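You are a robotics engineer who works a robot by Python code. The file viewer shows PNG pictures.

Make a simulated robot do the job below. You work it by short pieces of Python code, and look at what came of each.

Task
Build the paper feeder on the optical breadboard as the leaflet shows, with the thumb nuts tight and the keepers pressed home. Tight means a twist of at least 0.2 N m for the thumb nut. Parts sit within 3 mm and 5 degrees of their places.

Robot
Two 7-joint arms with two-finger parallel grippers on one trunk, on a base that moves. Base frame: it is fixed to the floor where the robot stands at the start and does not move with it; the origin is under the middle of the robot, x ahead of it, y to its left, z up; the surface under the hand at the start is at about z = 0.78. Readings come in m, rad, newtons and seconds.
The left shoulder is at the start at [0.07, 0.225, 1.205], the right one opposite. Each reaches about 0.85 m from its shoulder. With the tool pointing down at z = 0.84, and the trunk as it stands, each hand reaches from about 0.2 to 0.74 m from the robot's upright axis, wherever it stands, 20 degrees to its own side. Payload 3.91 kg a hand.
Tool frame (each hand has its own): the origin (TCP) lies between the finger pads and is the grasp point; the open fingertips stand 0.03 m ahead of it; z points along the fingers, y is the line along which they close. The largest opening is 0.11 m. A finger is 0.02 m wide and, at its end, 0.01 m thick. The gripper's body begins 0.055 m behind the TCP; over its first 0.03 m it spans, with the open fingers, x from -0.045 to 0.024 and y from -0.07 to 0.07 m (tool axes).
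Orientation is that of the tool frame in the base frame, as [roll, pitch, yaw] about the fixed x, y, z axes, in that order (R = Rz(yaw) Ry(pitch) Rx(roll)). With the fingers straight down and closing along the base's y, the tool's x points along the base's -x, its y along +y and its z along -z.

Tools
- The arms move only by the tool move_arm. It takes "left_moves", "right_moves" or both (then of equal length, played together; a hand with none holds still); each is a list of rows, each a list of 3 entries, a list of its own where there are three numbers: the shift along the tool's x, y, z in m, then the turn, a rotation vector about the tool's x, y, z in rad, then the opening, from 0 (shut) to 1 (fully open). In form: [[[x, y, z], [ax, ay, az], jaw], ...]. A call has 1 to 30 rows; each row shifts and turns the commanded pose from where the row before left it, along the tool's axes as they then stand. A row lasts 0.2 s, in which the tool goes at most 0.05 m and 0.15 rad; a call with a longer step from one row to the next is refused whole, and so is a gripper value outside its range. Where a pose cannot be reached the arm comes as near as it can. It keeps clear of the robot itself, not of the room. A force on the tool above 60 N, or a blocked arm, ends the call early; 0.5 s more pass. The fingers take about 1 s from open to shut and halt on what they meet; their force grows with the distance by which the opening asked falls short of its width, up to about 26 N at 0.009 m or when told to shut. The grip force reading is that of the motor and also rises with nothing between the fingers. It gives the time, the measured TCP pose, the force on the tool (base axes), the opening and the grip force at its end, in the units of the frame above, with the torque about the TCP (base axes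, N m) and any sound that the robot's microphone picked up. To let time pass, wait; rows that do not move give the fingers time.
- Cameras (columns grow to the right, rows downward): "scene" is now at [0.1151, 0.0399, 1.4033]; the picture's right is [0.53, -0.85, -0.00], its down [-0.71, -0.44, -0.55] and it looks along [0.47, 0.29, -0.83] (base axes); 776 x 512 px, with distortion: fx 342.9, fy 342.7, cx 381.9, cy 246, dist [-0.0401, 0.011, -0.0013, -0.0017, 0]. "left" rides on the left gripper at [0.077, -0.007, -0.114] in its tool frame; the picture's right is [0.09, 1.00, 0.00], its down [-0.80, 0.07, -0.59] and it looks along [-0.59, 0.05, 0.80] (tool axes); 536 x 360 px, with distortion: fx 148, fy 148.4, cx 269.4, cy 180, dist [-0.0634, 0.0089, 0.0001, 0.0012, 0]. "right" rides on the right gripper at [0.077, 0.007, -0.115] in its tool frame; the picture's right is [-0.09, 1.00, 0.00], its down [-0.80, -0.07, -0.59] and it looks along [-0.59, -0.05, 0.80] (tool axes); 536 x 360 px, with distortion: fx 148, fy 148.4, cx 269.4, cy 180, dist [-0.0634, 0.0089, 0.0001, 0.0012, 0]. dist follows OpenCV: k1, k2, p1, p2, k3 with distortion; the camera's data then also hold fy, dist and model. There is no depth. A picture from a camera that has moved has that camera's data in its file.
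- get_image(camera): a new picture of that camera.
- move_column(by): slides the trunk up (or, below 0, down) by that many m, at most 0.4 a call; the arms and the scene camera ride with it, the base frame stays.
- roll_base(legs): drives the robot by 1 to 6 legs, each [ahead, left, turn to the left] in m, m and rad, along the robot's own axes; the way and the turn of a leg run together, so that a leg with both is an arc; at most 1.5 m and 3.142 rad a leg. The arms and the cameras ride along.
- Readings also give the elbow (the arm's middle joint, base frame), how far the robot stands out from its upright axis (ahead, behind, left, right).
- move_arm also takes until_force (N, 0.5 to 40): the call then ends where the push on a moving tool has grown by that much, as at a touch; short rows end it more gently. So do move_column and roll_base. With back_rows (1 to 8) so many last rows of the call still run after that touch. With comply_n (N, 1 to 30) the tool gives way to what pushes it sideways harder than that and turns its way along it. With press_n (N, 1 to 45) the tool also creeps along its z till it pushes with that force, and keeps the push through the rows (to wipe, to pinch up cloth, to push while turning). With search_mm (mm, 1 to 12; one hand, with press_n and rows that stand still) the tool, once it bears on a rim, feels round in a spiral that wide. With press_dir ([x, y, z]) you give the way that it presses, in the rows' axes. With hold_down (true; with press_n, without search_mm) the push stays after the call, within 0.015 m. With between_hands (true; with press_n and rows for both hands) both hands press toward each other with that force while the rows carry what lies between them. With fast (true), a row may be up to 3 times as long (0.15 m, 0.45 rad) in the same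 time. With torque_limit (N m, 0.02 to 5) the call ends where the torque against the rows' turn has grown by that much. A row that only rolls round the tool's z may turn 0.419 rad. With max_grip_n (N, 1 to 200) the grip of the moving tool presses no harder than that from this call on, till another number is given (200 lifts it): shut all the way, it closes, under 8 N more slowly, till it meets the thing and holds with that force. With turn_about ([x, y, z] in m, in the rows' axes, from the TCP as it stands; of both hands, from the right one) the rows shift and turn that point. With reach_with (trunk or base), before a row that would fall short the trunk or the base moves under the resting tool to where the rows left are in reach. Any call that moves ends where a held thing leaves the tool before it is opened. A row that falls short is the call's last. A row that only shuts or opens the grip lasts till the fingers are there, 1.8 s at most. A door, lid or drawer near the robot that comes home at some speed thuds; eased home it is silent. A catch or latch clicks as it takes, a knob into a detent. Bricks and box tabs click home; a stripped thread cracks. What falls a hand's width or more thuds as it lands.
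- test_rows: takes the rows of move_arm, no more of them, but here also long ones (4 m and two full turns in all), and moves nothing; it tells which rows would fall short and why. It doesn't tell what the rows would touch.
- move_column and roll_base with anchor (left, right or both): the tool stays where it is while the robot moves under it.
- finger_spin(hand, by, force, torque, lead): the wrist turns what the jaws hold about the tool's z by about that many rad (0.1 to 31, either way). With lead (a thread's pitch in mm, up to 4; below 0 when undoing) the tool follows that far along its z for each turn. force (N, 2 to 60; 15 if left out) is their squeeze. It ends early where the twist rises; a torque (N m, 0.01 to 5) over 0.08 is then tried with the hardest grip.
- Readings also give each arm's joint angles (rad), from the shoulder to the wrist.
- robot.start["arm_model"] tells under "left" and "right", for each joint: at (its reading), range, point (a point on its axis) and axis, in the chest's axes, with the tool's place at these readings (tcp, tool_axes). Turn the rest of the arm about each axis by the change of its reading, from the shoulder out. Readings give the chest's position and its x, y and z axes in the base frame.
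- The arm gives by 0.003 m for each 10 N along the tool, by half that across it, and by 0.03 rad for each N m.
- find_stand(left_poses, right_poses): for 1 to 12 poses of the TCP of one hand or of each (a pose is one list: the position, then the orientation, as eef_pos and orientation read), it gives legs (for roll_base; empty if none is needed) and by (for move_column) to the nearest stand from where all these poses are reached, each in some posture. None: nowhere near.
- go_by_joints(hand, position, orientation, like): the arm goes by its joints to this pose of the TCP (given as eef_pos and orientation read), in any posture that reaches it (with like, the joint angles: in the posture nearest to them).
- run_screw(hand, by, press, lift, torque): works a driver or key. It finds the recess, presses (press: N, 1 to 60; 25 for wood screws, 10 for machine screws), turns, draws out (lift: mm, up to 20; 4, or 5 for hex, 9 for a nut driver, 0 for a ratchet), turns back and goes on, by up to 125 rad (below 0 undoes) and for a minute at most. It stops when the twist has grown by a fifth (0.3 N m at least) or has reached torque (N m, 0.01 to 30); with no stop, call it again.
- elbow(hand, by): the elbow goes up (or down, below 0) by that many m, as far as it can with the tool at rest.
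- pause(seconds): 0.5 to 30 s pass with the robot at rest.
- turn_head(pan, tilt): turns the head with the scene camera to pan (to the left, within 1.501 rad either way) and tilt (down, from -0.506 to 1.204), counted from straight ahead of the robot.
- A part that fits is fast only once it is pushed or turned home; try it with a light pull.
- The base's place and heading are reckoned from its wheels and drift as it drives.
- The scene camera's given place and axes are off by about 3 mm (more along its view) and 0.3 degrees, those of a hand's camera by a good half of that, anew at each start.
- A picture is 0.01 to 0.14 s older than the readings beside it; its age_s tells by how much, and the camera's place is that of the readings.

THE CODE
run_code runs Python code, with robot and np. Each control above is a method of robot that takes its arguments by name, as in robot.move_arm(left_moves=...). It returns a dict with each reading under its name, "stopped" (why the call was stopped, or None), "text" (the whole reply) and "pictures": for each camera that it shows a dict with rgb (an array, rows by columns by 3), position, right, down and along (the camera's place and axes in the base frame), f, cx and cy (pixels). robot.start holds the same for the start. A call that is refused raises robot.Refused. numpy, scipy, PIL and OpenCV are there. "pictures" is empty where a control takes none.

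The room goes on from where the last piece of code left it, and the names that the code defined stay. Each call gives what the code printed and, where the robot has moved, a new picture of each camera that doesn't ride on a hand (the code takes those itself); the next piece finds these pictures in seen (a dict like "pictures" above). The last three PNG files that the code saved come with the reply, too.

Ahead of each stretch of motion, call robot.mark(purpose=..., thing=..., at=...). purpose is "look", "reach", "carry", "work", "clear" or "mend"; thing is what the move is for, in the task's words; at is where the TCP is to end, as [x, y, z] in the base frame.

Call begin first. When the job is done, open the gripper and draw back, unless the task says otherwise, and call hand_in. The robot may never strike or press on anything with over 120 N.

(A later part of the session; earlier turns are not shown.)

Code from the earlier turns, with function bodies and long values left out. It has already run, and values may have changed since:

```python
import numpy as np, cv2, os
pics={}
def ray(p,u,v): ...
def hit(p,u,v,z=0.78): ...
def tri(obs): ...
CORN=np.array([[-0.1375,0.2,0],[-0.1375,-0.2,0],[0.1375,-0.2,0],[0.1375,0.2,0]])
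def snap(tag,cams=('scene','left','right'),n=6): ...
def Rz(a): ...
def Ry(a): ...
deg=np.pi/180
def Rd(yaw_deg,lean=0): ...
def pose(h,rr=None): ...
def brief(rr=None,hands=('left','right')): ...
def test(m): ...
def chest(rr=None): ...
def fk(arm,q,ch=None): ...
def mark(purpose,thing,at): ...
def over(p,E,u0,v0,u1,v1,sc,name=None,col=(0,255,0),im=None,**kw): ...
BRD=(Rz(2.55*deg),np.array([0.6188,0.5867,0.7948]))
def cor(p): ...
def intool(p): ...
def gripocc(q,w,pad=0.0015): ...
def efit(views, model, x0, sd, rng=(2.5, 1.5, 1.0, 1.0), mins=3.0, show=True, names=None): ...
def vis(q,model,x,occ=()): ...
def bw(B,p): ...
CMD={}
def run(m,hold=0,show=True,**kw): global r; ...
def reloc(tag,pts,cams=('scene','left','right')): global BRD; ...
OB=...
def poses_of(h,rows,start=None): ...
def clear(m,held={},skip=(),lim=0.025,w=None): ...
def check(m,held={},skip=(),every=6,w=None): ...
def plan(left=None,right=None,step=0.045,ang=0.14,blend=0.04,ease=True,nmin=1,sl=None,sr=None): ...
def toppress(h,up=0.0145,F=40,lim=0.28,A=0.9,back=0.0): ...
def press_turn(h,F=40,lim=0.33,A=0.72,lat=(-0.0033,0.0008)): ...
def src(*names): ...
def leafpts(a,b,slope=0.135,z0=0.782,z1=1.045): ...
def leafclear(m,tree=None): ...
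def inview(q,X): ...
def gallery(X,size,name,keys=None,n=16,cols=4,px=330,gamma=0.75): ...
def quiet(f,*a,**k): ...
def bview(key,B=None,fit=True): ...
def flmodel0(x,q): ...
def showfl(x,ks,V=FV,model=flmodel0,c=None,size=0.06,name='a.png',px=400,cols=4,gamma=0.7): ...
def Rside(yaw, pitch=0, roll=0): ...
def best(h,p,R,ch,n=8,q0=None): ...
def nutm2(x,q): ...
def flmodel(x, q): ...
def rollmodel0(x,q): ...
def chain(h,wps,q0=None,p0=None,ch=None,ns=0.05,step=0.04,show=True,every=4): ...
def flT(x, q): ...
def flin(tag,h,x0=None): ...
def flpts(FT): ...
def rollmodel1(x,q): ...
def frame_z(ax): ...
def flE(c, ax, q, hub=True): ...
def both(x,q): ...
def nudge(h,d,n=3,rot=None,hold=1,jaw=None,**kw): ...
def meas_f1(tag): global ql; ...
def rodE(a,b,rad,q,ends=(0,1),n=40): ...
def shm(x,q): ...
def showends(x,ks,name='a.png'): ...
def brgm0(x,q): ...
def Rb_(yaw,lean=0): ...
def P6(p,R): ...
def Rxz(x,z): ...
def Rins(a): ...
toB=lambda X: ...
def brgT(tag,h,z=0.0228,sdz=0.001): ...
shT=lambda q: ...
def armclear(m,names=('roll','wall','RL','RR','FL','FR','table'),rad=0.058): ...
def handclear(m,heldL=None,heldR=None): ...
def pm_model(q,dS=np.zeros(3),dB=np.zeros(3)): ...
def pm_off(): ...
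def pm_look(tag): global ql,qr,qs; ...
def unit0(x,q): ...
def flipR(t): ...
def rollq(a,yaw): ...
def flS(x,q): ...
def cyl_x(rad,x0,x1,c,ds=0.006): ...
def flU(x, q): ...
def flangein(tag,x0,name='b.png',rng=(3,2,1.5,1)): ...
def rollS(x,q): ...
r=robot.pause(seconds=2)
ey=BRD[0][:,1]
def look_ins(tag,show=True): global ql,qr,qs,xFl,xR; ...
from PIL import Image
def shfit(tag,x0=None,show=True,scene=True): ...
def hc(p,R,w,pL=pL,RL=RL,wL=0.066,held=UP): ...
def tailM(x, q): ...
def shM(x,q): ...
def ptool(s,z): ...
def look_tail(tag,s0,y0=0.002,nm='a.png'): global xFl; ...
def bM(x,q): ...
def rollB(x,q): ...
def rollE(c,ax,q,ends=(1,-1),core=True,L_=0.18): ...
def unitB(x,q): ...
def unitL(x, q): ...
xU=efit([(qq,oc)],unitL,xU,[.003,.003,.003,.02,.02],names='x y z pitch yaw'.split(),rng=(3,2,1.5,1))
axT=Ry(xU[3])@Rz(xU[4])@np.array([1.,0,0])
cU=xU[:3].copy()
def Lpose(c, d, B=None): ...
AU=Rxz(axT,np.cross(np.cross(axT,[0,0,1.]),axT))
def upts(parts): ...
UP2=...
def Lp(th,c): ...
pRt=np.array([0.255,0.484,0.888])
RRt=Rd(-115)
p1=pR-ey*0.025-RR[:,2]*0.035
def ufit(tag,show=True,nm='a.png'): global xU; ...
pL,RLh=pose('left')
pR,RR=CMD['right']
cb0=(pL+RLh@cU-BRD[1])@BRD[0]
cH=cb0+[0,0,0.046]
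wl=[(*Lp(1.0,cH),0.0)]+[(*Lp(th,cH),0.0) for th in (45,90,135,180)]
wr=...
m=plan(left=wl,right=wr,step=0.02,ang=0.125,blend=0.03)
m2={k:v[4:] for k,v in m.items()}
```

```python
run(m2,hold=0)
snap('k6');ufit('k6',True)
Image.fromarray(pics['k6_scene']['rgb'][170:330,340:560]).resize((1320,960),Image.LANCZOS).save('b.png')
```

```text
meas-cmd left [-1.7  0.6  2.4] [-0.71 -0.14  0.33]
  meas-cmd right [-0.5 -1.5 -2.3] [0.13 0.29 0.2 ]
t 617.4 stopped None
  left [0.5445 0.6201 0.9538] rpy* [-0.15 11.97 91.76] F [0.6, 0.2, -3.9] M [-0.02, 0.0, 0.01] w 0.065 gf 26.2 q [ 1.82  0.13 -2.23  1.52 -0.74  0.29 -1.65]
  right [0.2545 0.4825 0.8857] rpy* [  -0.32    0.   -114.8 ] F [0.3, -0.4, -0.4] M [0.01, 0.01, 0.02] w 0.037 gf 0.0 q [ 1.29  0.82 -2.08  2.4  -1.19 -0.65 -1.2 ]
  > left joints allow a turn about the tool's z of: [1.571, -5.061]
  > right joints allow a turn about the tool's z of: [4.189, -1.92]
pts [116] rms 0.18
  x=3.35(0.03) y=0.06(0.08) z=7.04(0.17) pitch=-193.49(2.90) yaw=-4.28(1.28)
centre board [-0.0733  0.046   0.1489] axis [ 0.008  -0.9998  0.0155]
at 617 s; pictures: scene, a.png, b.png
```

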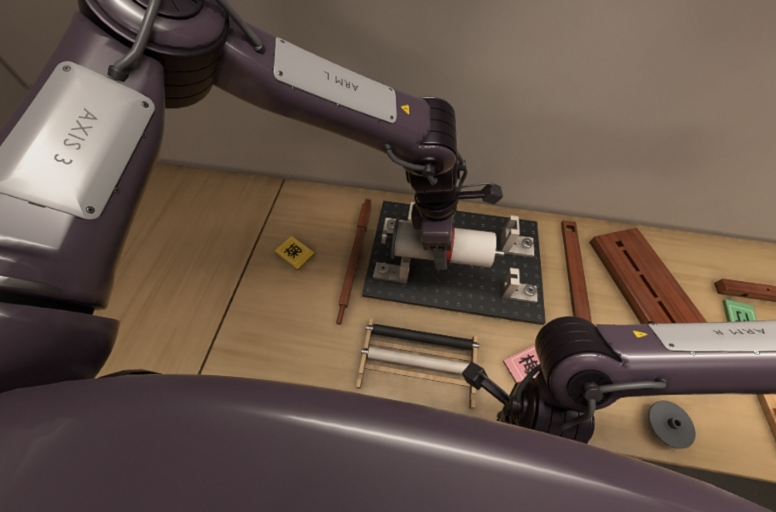

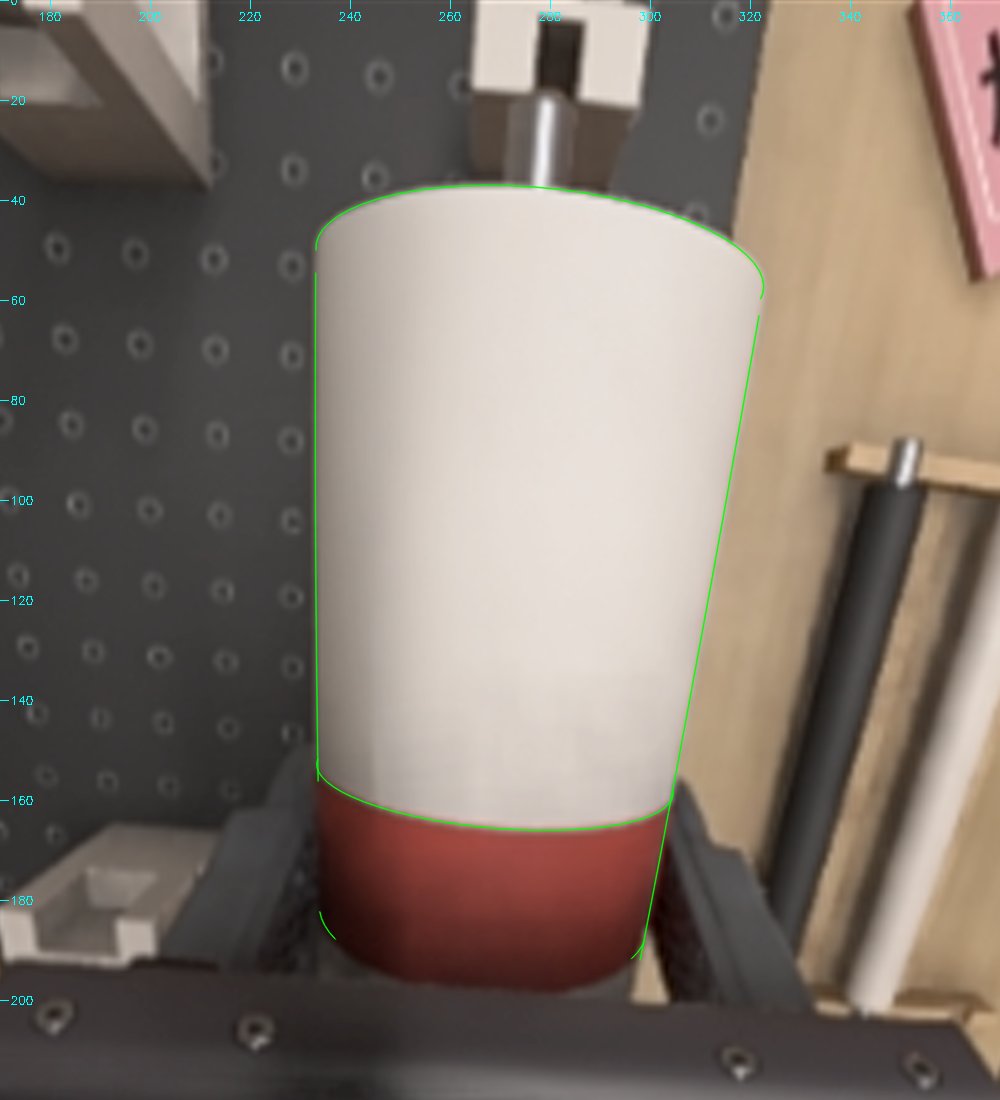

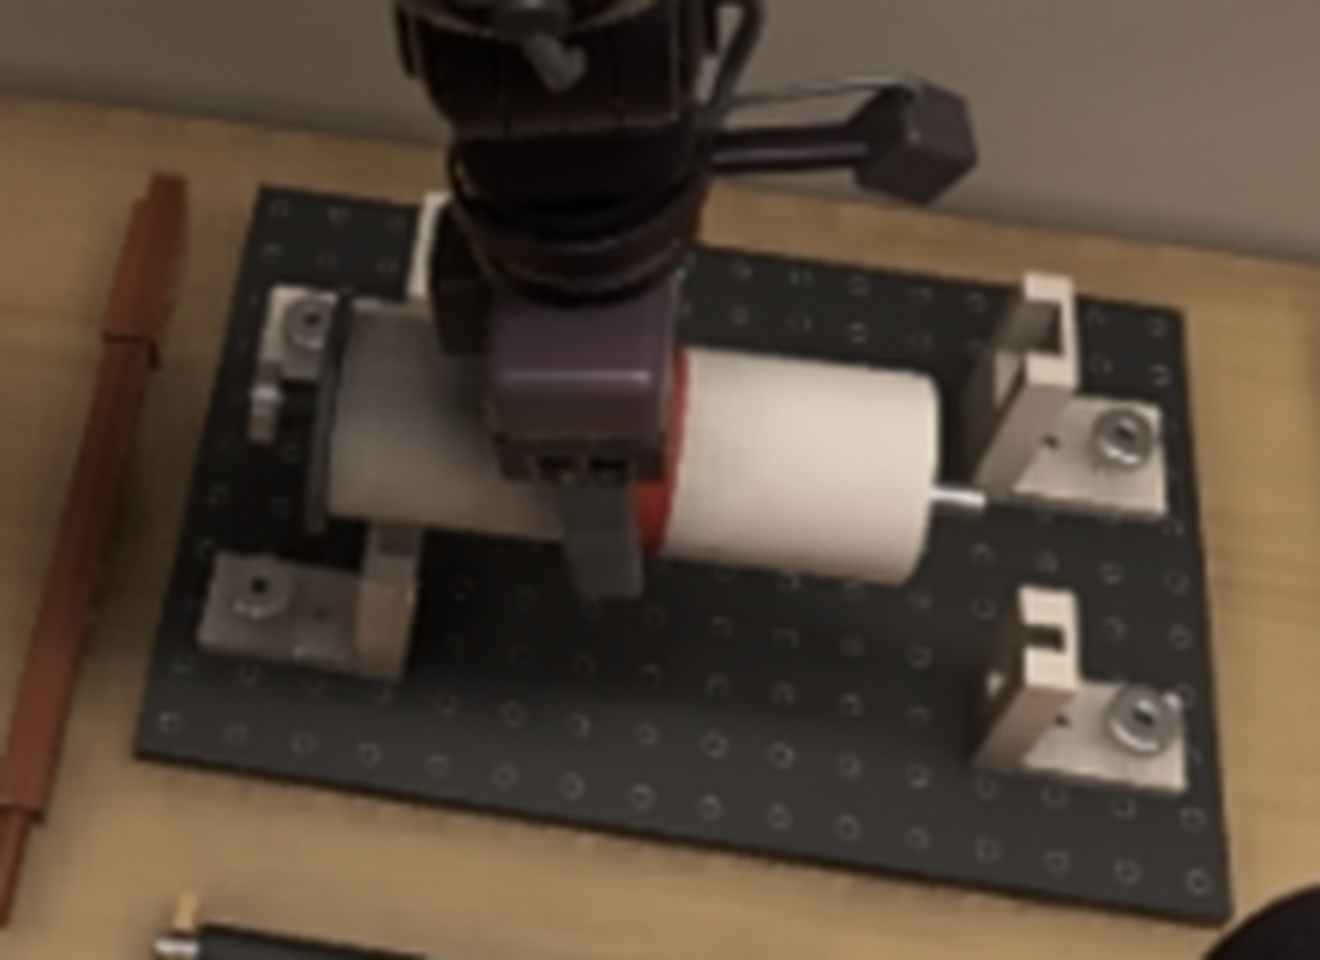

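```python
x_,y_,h_=r['robot x, y, heading'];dv=Rz(-h_)@np.array([0.125-x_,0.31-y_,0])
mark('carry','roll unit',pose('left')[0]+[0.075,-0.339,0])
r=robot.roll_base(legs=[[float(dv[0]),float(dv[1]),0.0]]);CMD.clear();brief();print(r['robot x, y, heading'],r['chest position'])
snap('l0');ufit('l0',False)
Image.fromarray(pics['l0_scene']['rgb']).resize((1552,1024),Image.LANCZOS).save('a.png')
Image.fromarray(pics['l0_right']['rgb']).resize((1340,900),Image.LANCZOS).save('b.png')
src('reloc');print(CORN)
```

```text
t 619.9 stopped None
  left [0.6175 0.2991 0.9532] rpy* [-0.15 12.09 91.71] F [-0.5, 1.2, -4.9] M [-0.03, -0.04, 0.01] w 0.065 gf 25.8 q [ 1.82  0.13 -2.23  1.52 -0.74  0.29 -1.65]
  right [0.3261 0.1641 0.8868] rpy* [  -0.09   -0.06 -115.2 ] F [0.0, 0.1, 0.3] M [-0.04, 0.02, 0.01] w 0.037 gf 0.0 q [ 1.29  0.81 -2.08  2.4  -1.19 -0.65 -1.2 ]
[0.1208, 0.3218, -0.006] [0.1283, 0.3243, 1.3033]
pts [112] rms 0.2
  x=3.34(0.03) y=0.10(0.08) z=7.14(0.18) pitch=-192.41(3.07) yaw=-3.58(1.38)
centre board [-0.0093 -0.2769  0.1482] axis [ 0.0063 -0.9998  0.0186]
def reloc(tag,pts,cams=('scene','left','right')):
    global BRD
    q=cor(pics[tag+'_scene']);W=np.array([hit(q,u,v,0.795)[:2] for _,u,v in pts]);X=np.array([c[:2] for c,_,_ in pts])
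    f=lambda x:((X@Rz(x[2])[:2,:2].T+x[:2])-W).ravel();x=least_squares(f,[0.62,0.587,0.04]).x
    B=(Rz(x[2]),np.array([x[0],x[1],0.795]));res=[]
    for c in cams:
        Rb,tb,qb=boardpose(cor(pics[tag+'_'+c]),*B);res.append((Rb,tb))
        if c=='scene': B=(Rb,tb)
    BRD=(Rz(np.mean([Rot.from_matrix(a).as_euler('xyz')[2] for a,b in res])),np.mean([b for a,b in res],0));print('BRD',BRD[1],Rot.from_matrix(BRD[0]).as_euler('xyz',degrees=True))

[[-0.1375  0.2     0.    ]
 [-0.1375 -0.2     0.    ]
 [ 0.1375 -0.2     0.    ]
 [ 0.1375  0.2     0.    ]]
at 620 s; pictures: scene, a.png, b.png
```

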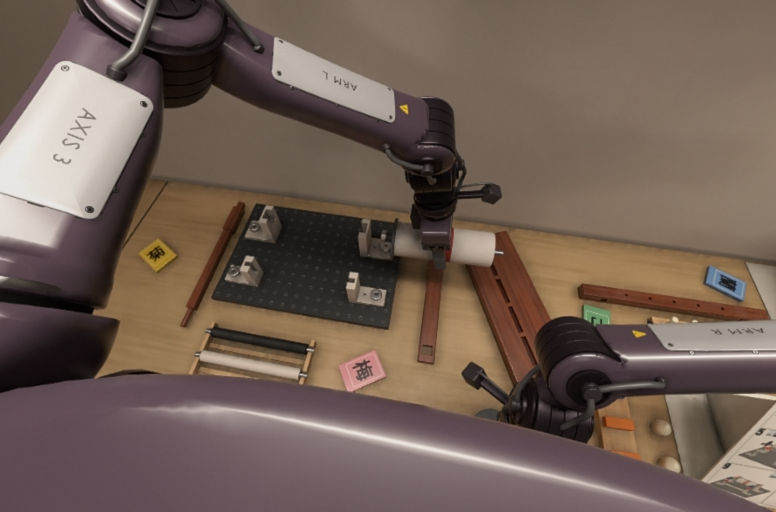

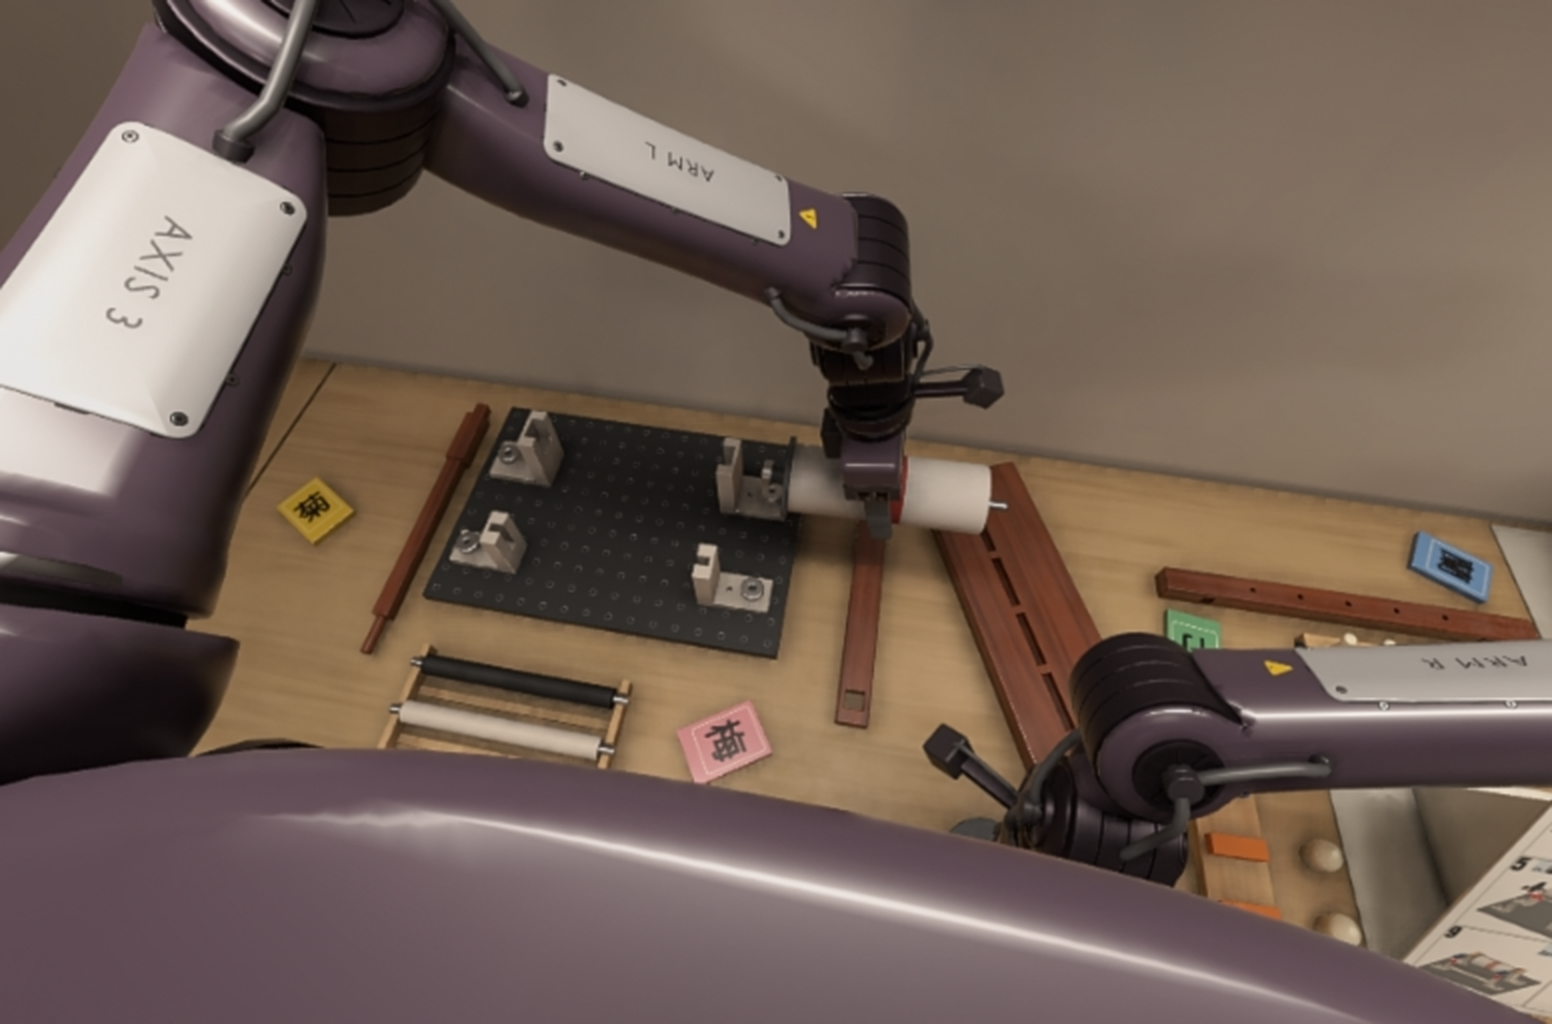

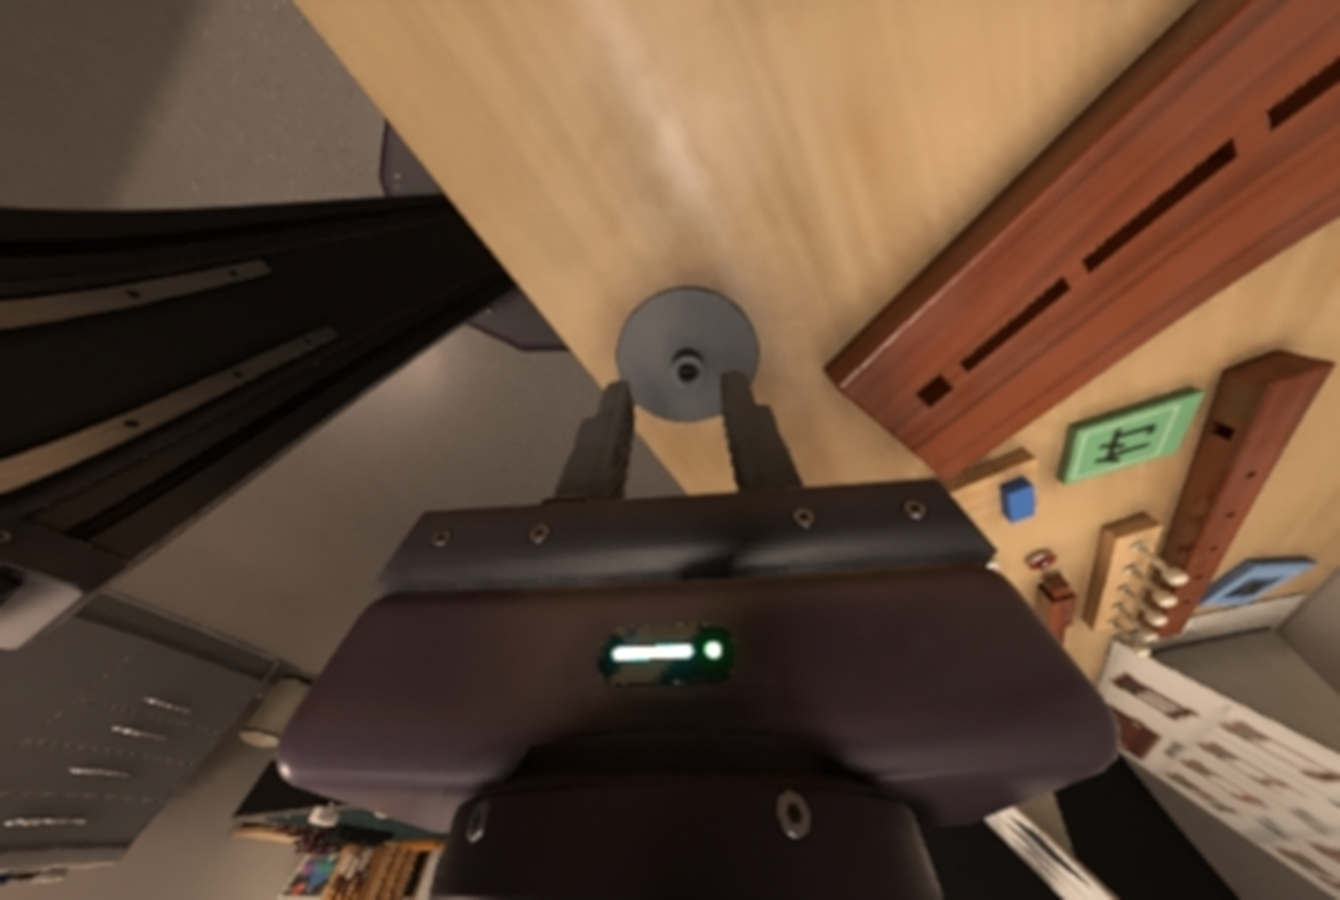

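```python
reloc('l0',[(CORN[0],212.5,298),(CORN[1],388,327),(CORN[3],255.5,204)],cams=('scene',));ey=BRD[0][:,1]
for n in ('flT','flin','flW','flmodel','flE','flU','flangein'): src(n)
```

```text
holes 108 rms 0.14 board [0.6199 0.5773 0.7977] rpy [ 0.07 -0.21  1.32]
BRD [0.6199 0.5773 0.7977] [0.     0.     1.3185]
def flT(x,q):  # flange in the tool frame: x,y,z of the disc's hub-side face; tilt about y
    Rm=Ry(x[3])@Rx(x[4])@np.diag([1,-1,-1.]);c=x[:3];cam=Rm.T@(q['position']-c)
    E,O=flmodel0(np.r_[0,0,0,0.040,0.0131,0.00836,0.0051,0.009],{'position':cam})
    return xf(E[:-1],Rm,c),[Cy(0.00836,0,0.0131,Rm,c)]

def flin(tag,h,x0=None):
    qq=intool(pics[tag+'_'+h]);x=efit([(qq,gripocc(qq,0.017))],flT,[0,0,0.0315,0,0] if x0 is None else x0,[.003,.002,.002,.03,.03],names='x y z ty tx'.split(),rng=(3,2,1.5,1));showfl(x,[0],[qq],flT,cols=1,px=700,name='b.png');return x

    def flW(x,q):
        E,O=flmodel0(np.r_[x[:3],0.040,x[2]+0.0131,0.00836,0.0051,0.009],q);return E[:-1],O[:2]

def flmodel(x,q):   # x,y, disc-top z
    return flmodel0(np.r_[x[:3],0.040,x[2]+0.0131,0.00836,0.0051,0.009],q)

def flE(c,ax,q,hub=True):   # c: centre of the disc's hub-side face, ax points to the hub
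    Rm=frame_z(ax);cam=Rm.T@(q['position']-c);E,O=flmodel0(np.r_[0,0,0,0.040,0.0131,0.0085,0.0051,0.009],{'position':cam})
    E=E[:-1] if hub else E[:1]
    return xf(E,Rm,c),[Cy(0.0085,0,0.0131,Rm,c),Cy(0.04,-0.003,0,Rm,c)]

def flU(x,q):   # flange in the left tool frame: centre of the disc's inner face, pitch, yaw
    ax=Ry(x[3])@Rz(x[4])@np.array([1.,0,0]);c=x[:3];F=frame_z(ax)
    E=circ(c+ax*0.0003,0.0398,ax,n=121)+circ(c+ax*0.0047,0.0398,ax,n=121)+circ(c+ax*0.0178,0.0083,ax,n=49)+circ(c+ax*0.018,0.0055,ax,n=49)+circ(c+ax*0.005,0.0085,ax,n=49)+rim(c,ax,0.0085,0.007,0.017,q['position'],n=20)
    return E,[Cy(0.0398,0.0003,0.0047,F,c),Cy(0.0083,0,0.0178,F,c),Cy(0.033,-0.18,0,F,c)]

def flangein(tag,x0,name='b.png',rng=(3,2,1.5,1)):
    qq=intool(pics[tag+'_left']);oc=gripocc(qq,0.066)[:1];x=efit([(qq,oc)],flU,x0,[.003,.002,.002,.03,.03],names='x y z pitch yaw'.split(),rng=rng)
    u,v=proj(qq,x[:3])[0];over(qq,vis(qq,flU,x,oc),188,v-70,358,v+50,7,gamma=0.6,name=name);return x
at 620 s; pictures: none, as the robot has not moved
```

```python
qq=intool(pics['l0_right']);pR,RR=pose('right')
u,v=275.2,147.5;d_=ray(qq,u,v);d_=np.array(d_).ravel()[-3:]
zt=pR[2]-(BRD[1][2]+0.0194);c0=qq['position']+d_*(zt-qq['position'][2])/d_[2]+[0,0,0.0131];print(c0)
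xf2=efit([(qq,gripocc(qq,0.037))],flT,np.r_[c0,0,0],[.004,.004,.002,.004,.004],names='x y z ty tx'.split(),rng=(3,2,1.5,1))
over(qq,vis(qq,flT,xf2,gripocc(qq,0.037)),235,105,315,180,13,gamma=0.8,name='a.png')
print('world',pR+RR@xf2[:3],'board',(pR+RR@xf2[:3]-BRD[1])@BRD[0])
```

```text
[-0.0067  0.0061  0.0828]
pts [128] rms 0.19
  x=-7.11(0.13) y=5.29(0.07) z=81.60(0.32) ty=1.06(3.27) tx=-1.90(3.46)
world [0.3277 0.1554 0.8052] board [-0.3018 -0.4151  0.0075]
at 620 s; pictures: a.png
```

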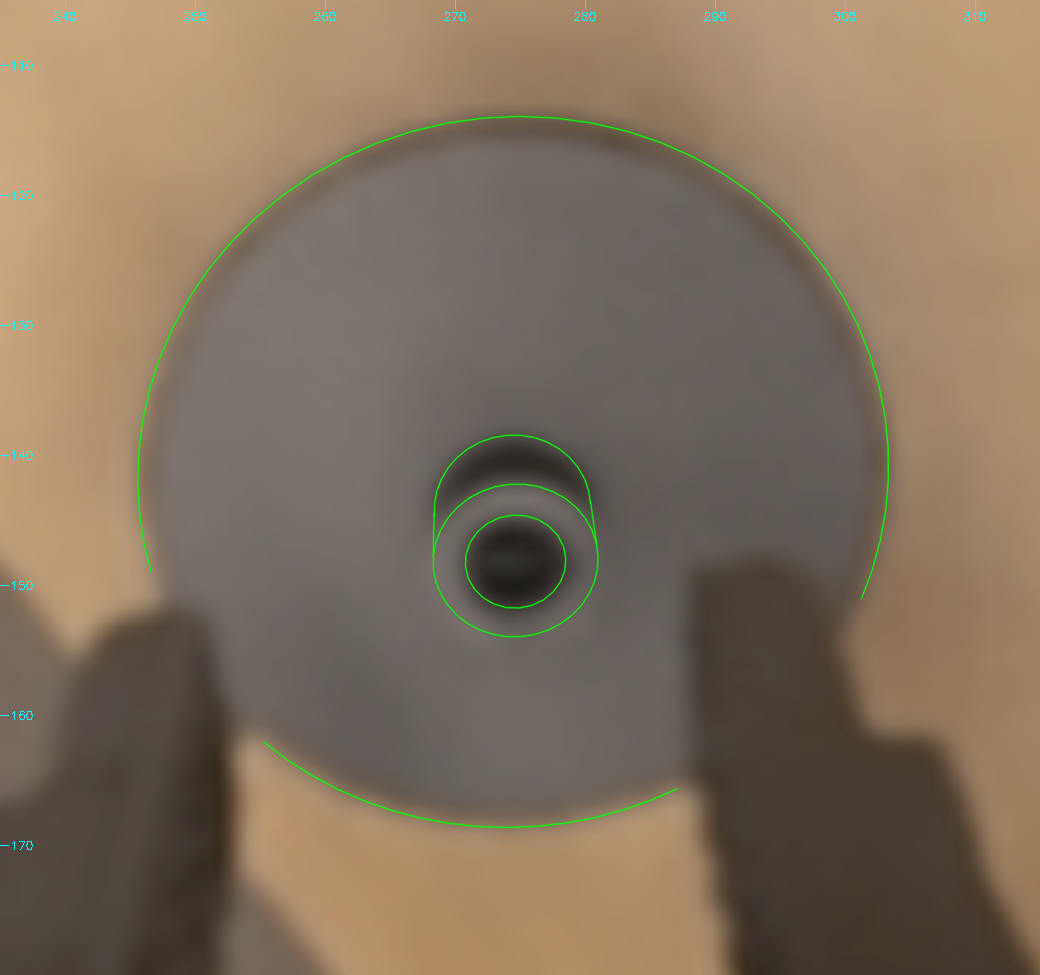

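```python
CMD['right']=(pR,RR);pg=pR+RR@(xf2[:3]-[0,0,0.0322])
m=plan(right=[(pg-RR[:,2]*0.022,RR,0.3),(pg,RR,0.27)],step=0.015,blend=0.008);test(m)
mark('reach','flange 2',pg)
run(m,hold=1)
snap('l1',cams=('right',));qq=intool(pics['l1_right']);oc=gripocc(qq,r['right_grip_width'])
xf2=efit([(qq,oc)],flT,[0,0,0.0322,0,0],[.003,.003,.002,.004,.004],names='x y z ty tx'.split(),rng=(3,2,1.5,1))
over(qq,vis(qq,flT,xf2,oc),222,110,322,200,10,gamma=0.8,name='a.png')
```

```text
5 rows: every row is in reach
  meas-cmd right [ 1.3 -3.1 -0.6] [0.25 0.13 0.  ]
t 621.3 stopped None
  right [0.3291 0.1523 0.8368] rpy* [  -0.32    0.11 -115.2 ] F [-0.2, -0.6, 1.1] M [0.02, 0.01, 0.02] w 0.0297 gf 0.0 q [ 1.19  0.85 -2.14  2.26 -0.99 -0.72 -1.45]
  > right joints allow a turn about the tool's z of: [4.538, -1.745]
pts [120] rms 0.24
  x=1.97(0.10) y=-0.66(0.06) z=32.04(0.21) ty=-5.86(2.82) tx=-0.74(3.34)
at 621 s; pictures: scene, a.png
```

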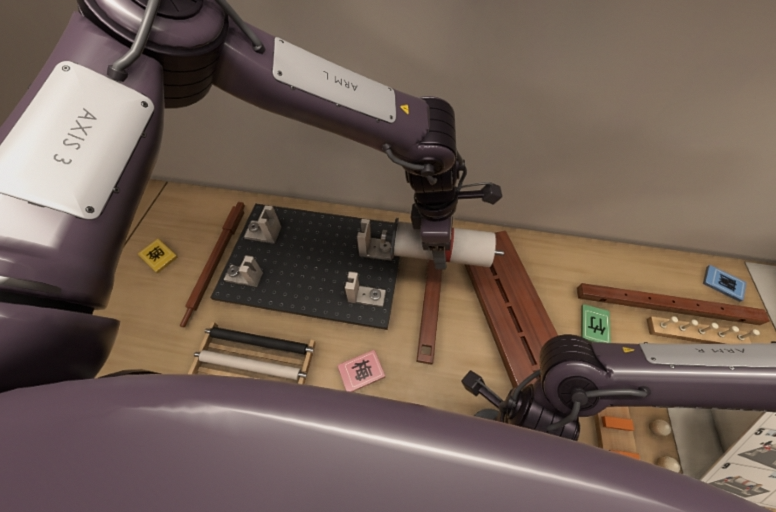

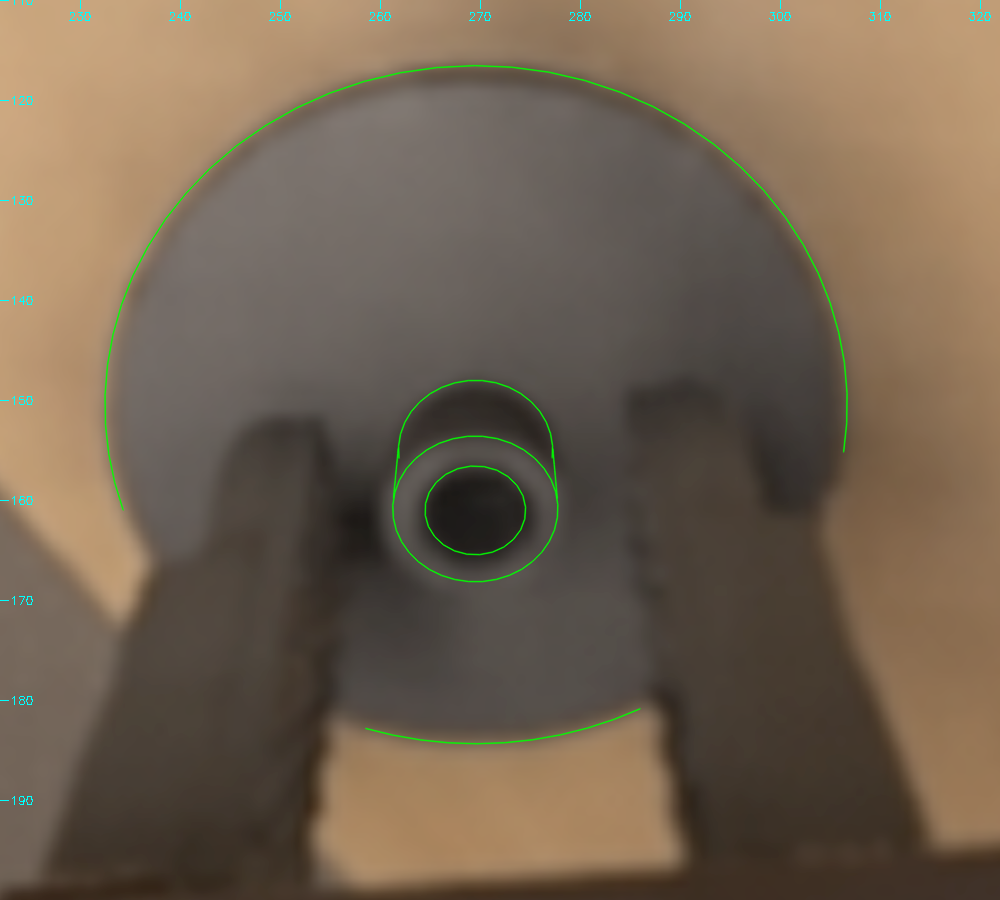

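```python
run({'right_moves':[[[0.0015,-0.0005,0],[0,0,0],0.22],[[0,0,0],[0,0,0],0.0]]},hold=1)
snap('l2',cams=('right',));qq=intool(pics['l2_right']);oc=gripocc(qq,r['right_grip_width'])
xf2=efit([(qq,oc)],flT,[0,0,0.032,0,0],[.003,.003,.002,.02,.02],names='x y z ty tx'.split(),rng=(3,2,1.5,1))
over(qq,vis(qq,flT,xf2,oc),222,110,322,200,10,gamma=0.8,name='a.png')
axT=Ry(xU[3])@Rz(xU[4])@np.array([1.,0,0]);cU=xU[:3].copy();AU=Rxz(axT,np.cross(np.cross(axT,[0,0,1.]),axT))
UP2=upts([(0.033,-0.09,0.09),(0.04,-0.097,-0.091),(0.03,-0.097,-0.096),(0.02,-0.097,-0.096),(0.013,-0.120,-0.097),(0.005,0.09,0.115),(0.02,0.089,0.09)])
def cyl_z(rad,z0,z1): return cyl_x(rad,z0,z1,[0,0,0])[:,[1,2,0]]
FP=np.vstack([cyl_z(0.04,0.032,0.037),cyl_z(0.03,0.036,0.037),cyl_z(0.0125,0.037,0.057)])
pR,RR=pose('right');CMD['left']=pose('left');DZ=0.045
RT=BRD[0]@Rside(90,0);pT0=bw(BRD,[0.05,-0.465,0.068+DZ])
wr=[(pR+[0,0,0.035],RR,0.0),(np.array([0.44,0.10,0.915]),Rxz([0.15,0.85,0.45],[0,0.45,-0.9]),0.0),(np.array([0.60,0.085,0.925]),Rxz([0,0.35,0.93],[0,0.93,-0.35]),0.0),(pT0,RT,0.0)]
wl=[(*Lpose([0.05,-0.256,0.076+DZ],[0,-1,0]),0.0)]
m=plan(left=wl,right=wr,step=0.03,blend=0.04)
check(m,held={'left':UP2,'right':FP},every=3,skip=('flange2',));handclear(m,heldL=UP2,heldR=FP);armclear(m)
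```

```text
meas-cmd right [ 1.1 -3.1 -1.8] [0.18 0.11 0.  ]
t 622.4 stopped None
  right [0.3291 0.1539 0.8356] rpy* [  -0.26    0.06 -115.2 ] F [-1.4, 0.6, -0.4] M [0.03, 0.02, -0.02] w 0.0167 gf 25.9 q [ 1.19  0.84 -2.14  2.26 -0.99 -0.72 -1.44]
  > right joints allow a turn about the tool's z of: [4.538, -1.745]
pts [104] rms 0.23
  x=-0.21(0.11) y=-0.09(0.06) z=32.31(0.22) ty=-10.39(4.65) tx=-9.01(6.00)
15 rows: every row is in reach
 clearance left {}
 clearance right {'held-table': (7, 0)}
   2 [0.626 0.301 0.95 ] [ 1.81  0.12 -2.25  1.48 -0.73  0.31 -1.68] e 0.000 elbow [0.49 0.56 1.36]
   5 [0.639 0.308 0.944] [ 1.79  0.12 -2.27  1.43 -0.72  0.33 -1.71] e 0.000 elbow [0.49 0.56 1.36]
   8 [0.651 0.314 0.938] [ 1.78  0.11 -2.29  1.38 -0.71  0.36 -1.74] e 0.000 elbow [0.49 0.56 1.35]
   11 [0.663 0.321 0.932] [ 1.76  0.1  -2.31  1.32 -0.7   0.39 -1.77] e 0.000 elbow [0.49 0.56 1.35]
   14 [0.673 0.326 0.928] [ 1.74  0.09 -2.32  1.28 -0.69  0.41 -1.79] e 0.000 elbow [0.49 0.55 1.34]
   2 [0.366 0.13  0.886] [ 1.35  1.18 -2.11  2.36 -0.89 -0.49 -1.84] e 0.000 elbow [ 0.32 -0.18  1.26]
   5 [0.443 0.096 0.914] [ 1.46  1.41 -2.05  2.15 -0.77  0.07 -2.37] e 0.000 elbow [ 0.26 -0.2   1.29]
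   8 [0.531 0.086 0.921] [ 1.38  1.27 -2.03  1.73 -0.51  0.65 -2.53] e 0.000 elbow [ 0.3  -0.19  1.27]
   11 [0.618 0.087 0.921] [ 1.11  0.96 -1.85  1.17 -0.17  1.22 -2.41] e 0.000 elbow [ 0.36 -0.14  1.21]
   14 [0.679 0.108 0.911] [ 0.91  0.51 -1.6   0.44 -0.07  1.67 -2.32] e 0.000 elbow [ 0.41 -0.04  1.14]
 hands {'Lheld-Rheld': (37, 14)}
 arm left {'wall': (0.076, 14)}
 arm right {'wall': (0.073, 14), 'table': (0.07, 14)}
at 622 s; pictures: scene, a.png
```

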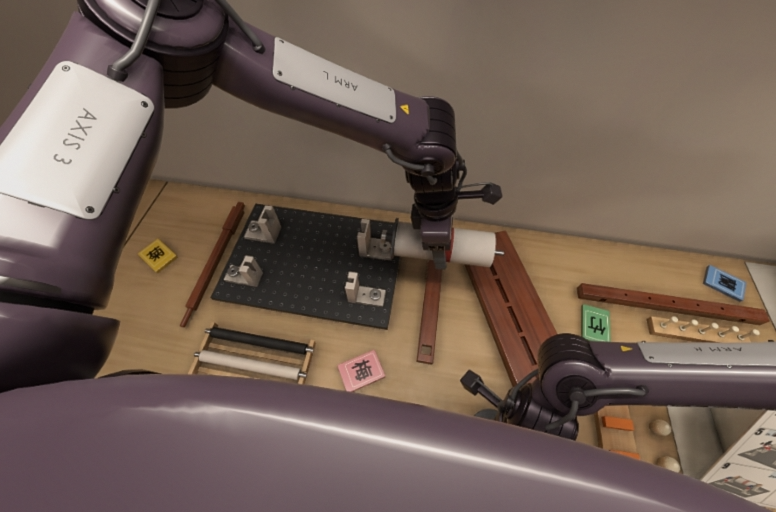

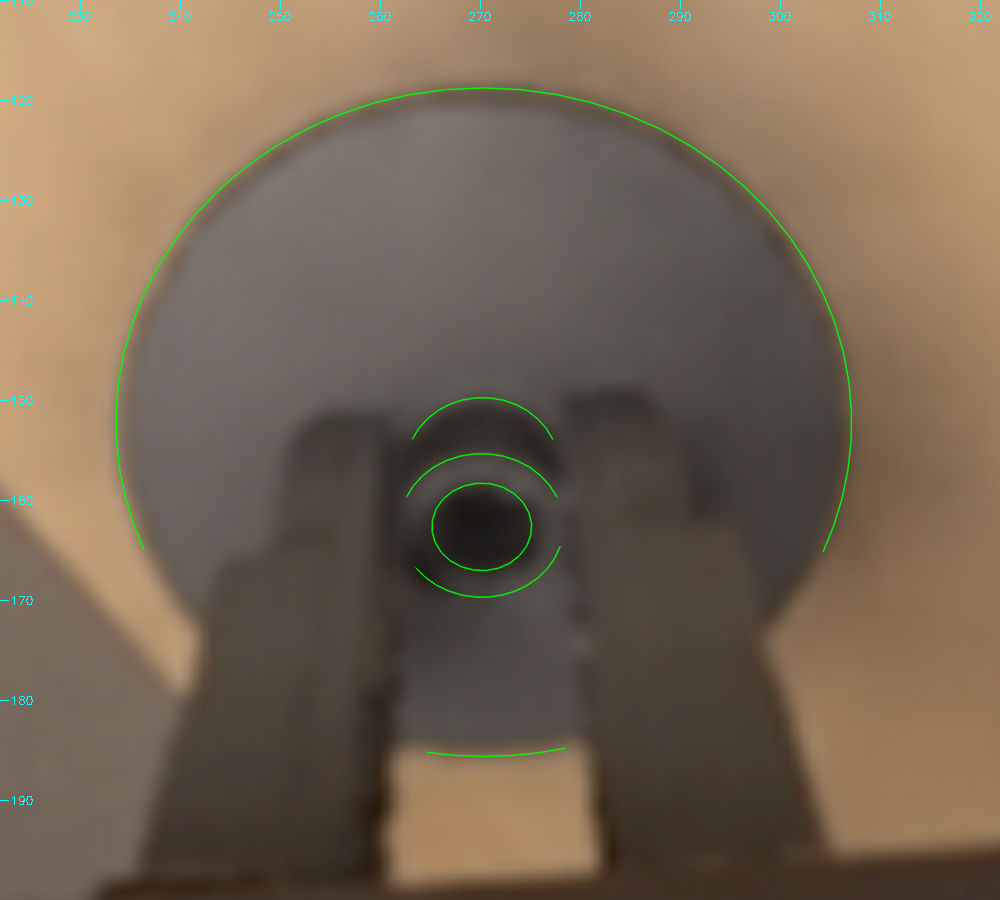

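```python
snap('l3',cams=('scene',));qs=cor(pics['l3_scene']);qr=cor(pics['l0_right'])
over(qs,[],560,250,776,380,7,gamma=0.9,name='a.png',ticks=20)
over(qr,[],400,130,536,280,7,gamma=0.8,name='b.png',ticks=10)
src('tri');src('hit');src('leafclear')
```

```text
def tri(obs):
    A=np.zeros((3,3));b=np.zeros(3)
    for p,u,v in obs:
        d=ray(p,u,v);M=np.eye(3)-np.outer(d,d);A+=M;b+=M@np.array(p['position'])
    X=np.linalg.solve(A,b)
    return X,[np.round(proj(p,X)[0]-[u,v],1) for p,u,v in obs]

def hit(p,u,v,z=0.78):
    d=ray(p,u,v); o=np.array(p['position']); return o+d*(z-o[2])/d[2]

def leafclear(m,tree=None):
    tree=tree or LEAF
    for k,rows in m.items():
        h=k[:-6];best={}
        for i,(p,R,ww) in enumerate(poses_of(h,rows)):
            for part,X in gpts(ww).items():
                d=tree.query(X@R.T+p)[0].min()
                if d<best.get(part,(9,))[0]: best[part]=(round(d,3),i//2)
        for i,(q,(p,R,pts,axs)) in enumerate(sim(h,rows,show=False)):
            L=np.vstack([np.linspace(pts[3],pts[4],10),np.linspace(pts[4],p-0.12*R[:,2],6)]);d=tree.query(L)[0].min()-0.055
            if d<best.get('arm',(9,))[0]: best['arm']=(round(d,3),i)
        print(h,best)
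at 622 s; pictures: a.png, b.png
```

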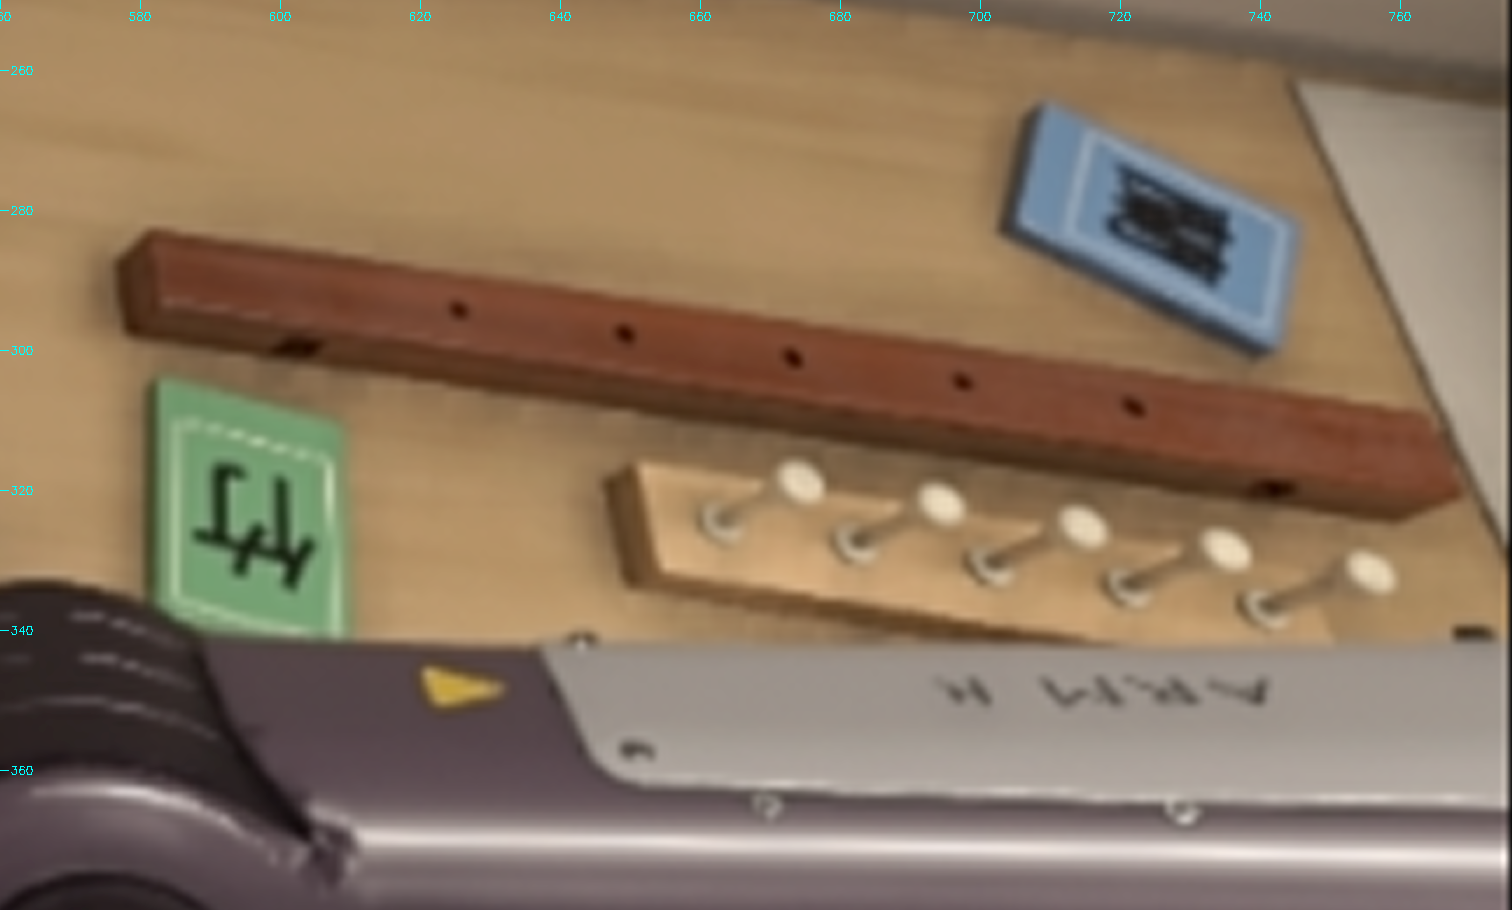

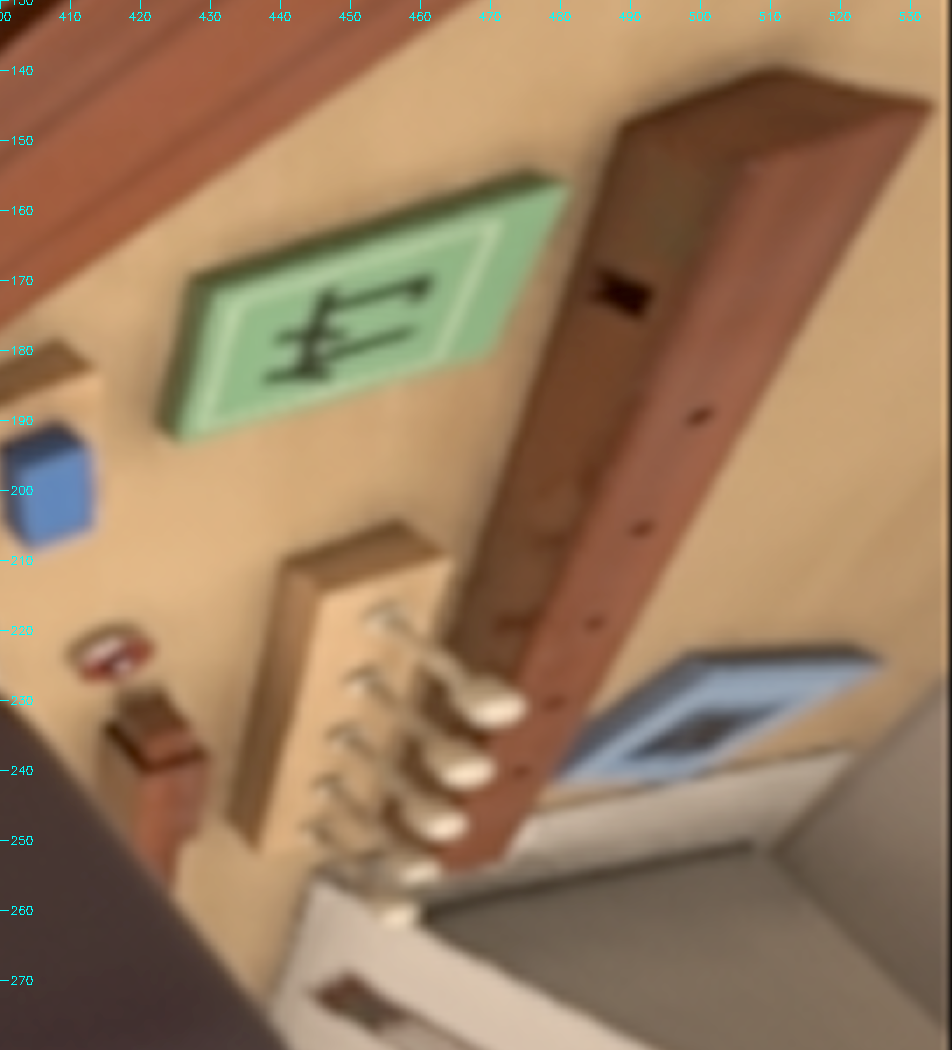

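```python
for nm_,a_,b_ in (('peg1',(674.3,318.8),(471.5,231)),('peg2',(694.5,322),(466.8,240)),('peg3',(715,325),(463.5,248)),('peg5',(756,331.5),(457,261)),('hole1',(625.5,294.2),(500,189.5)),('hole3',(673.3,301),(485,219)),('beam corner far',(582.5,283),(533,145)),('beam corner near',(583,292.5),(507.5,152.5))):
    X,e=tri([(qs,*a_),(qr,*b_)]);print(nm_,X,(X-BRD[1])@BRD[0],e)
print('bearing',hit(qr,416,223.5,0.7797+0.008),'post',hit(qr,420,238,0.80))
p,R,pts,axs=fk('right',np.array([0.91,0.51,-1.6,0.44,-0.07,1.67,-2.32]),chest());print(p,pts)
```

```text
peg1 [ 0.6013 -0.2039  0.8373] [-0.0366 -0.7806  0.0396] [array([0.1, 0.1]), array([ 0.1, -0. ])]
peg2 [ 0.6013 -0.2439  0.8375] [-0.0375 -0.8206  0.0398] [array([0.1, 0.2]), array([ 0.3, -0.1])]
peg3 [ 0.6018 -0.2833  0.8387] [-0.0379 -0.86    0.041 ] [array([0.1, 0.2]), array([ 0.2, -0.1])]
peg5 [ 0.6018 -0.3612  0.8399] [-0.0397 -0.9378  0.0423] [array([0.2, 0.3]), array([ 0.3, -0.1])]
hole1 [ 0.6576 -0.1331  0.8076] [ 0.0214 -0.7111  0.0099] [array([0.2, 0.3]), array([ 0.5, -0.3])]
hole3 [ 0.6599 -0.2361  0.8085] [ 0.0213 -0.8141  0.0108] [array([0.2, 0.3]), array([ 0.4, -0.1])]
beam corner far [ 0.6713 -0.0419  0.8035] [ 0.0371 -0.6202  0.0059] [array([-0., -0.]), array([-0.1,  0. ])]
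beam corner near [ 0.6475 -0.0424  0.8013] [ 0.0133 -0.6201  0.0036] [array([0.4, 0.3]), array([ 0.8, -0.6])]
bearing [ 0.5278 -0.2044  0.7877] post [ 0.5318 -0.2596  0.8   ]
[0.6775 0.108  0.9095] [[ 0.1939  0.1642  1.3032]
 [ 0.1936  0.0942  1.303 ]
 [ 0.2553  0.0501  1.2546]
 [ 0.4067 -0.0356  1.1353]
 [ 0.6278 -0.0763  0.959 ]
 [ 0.6828 -0.0819  0.9083]
 [ 0.6812 -0.0269  0.9087]]
at 622 s; pictures: none, as the robot has not moved
```

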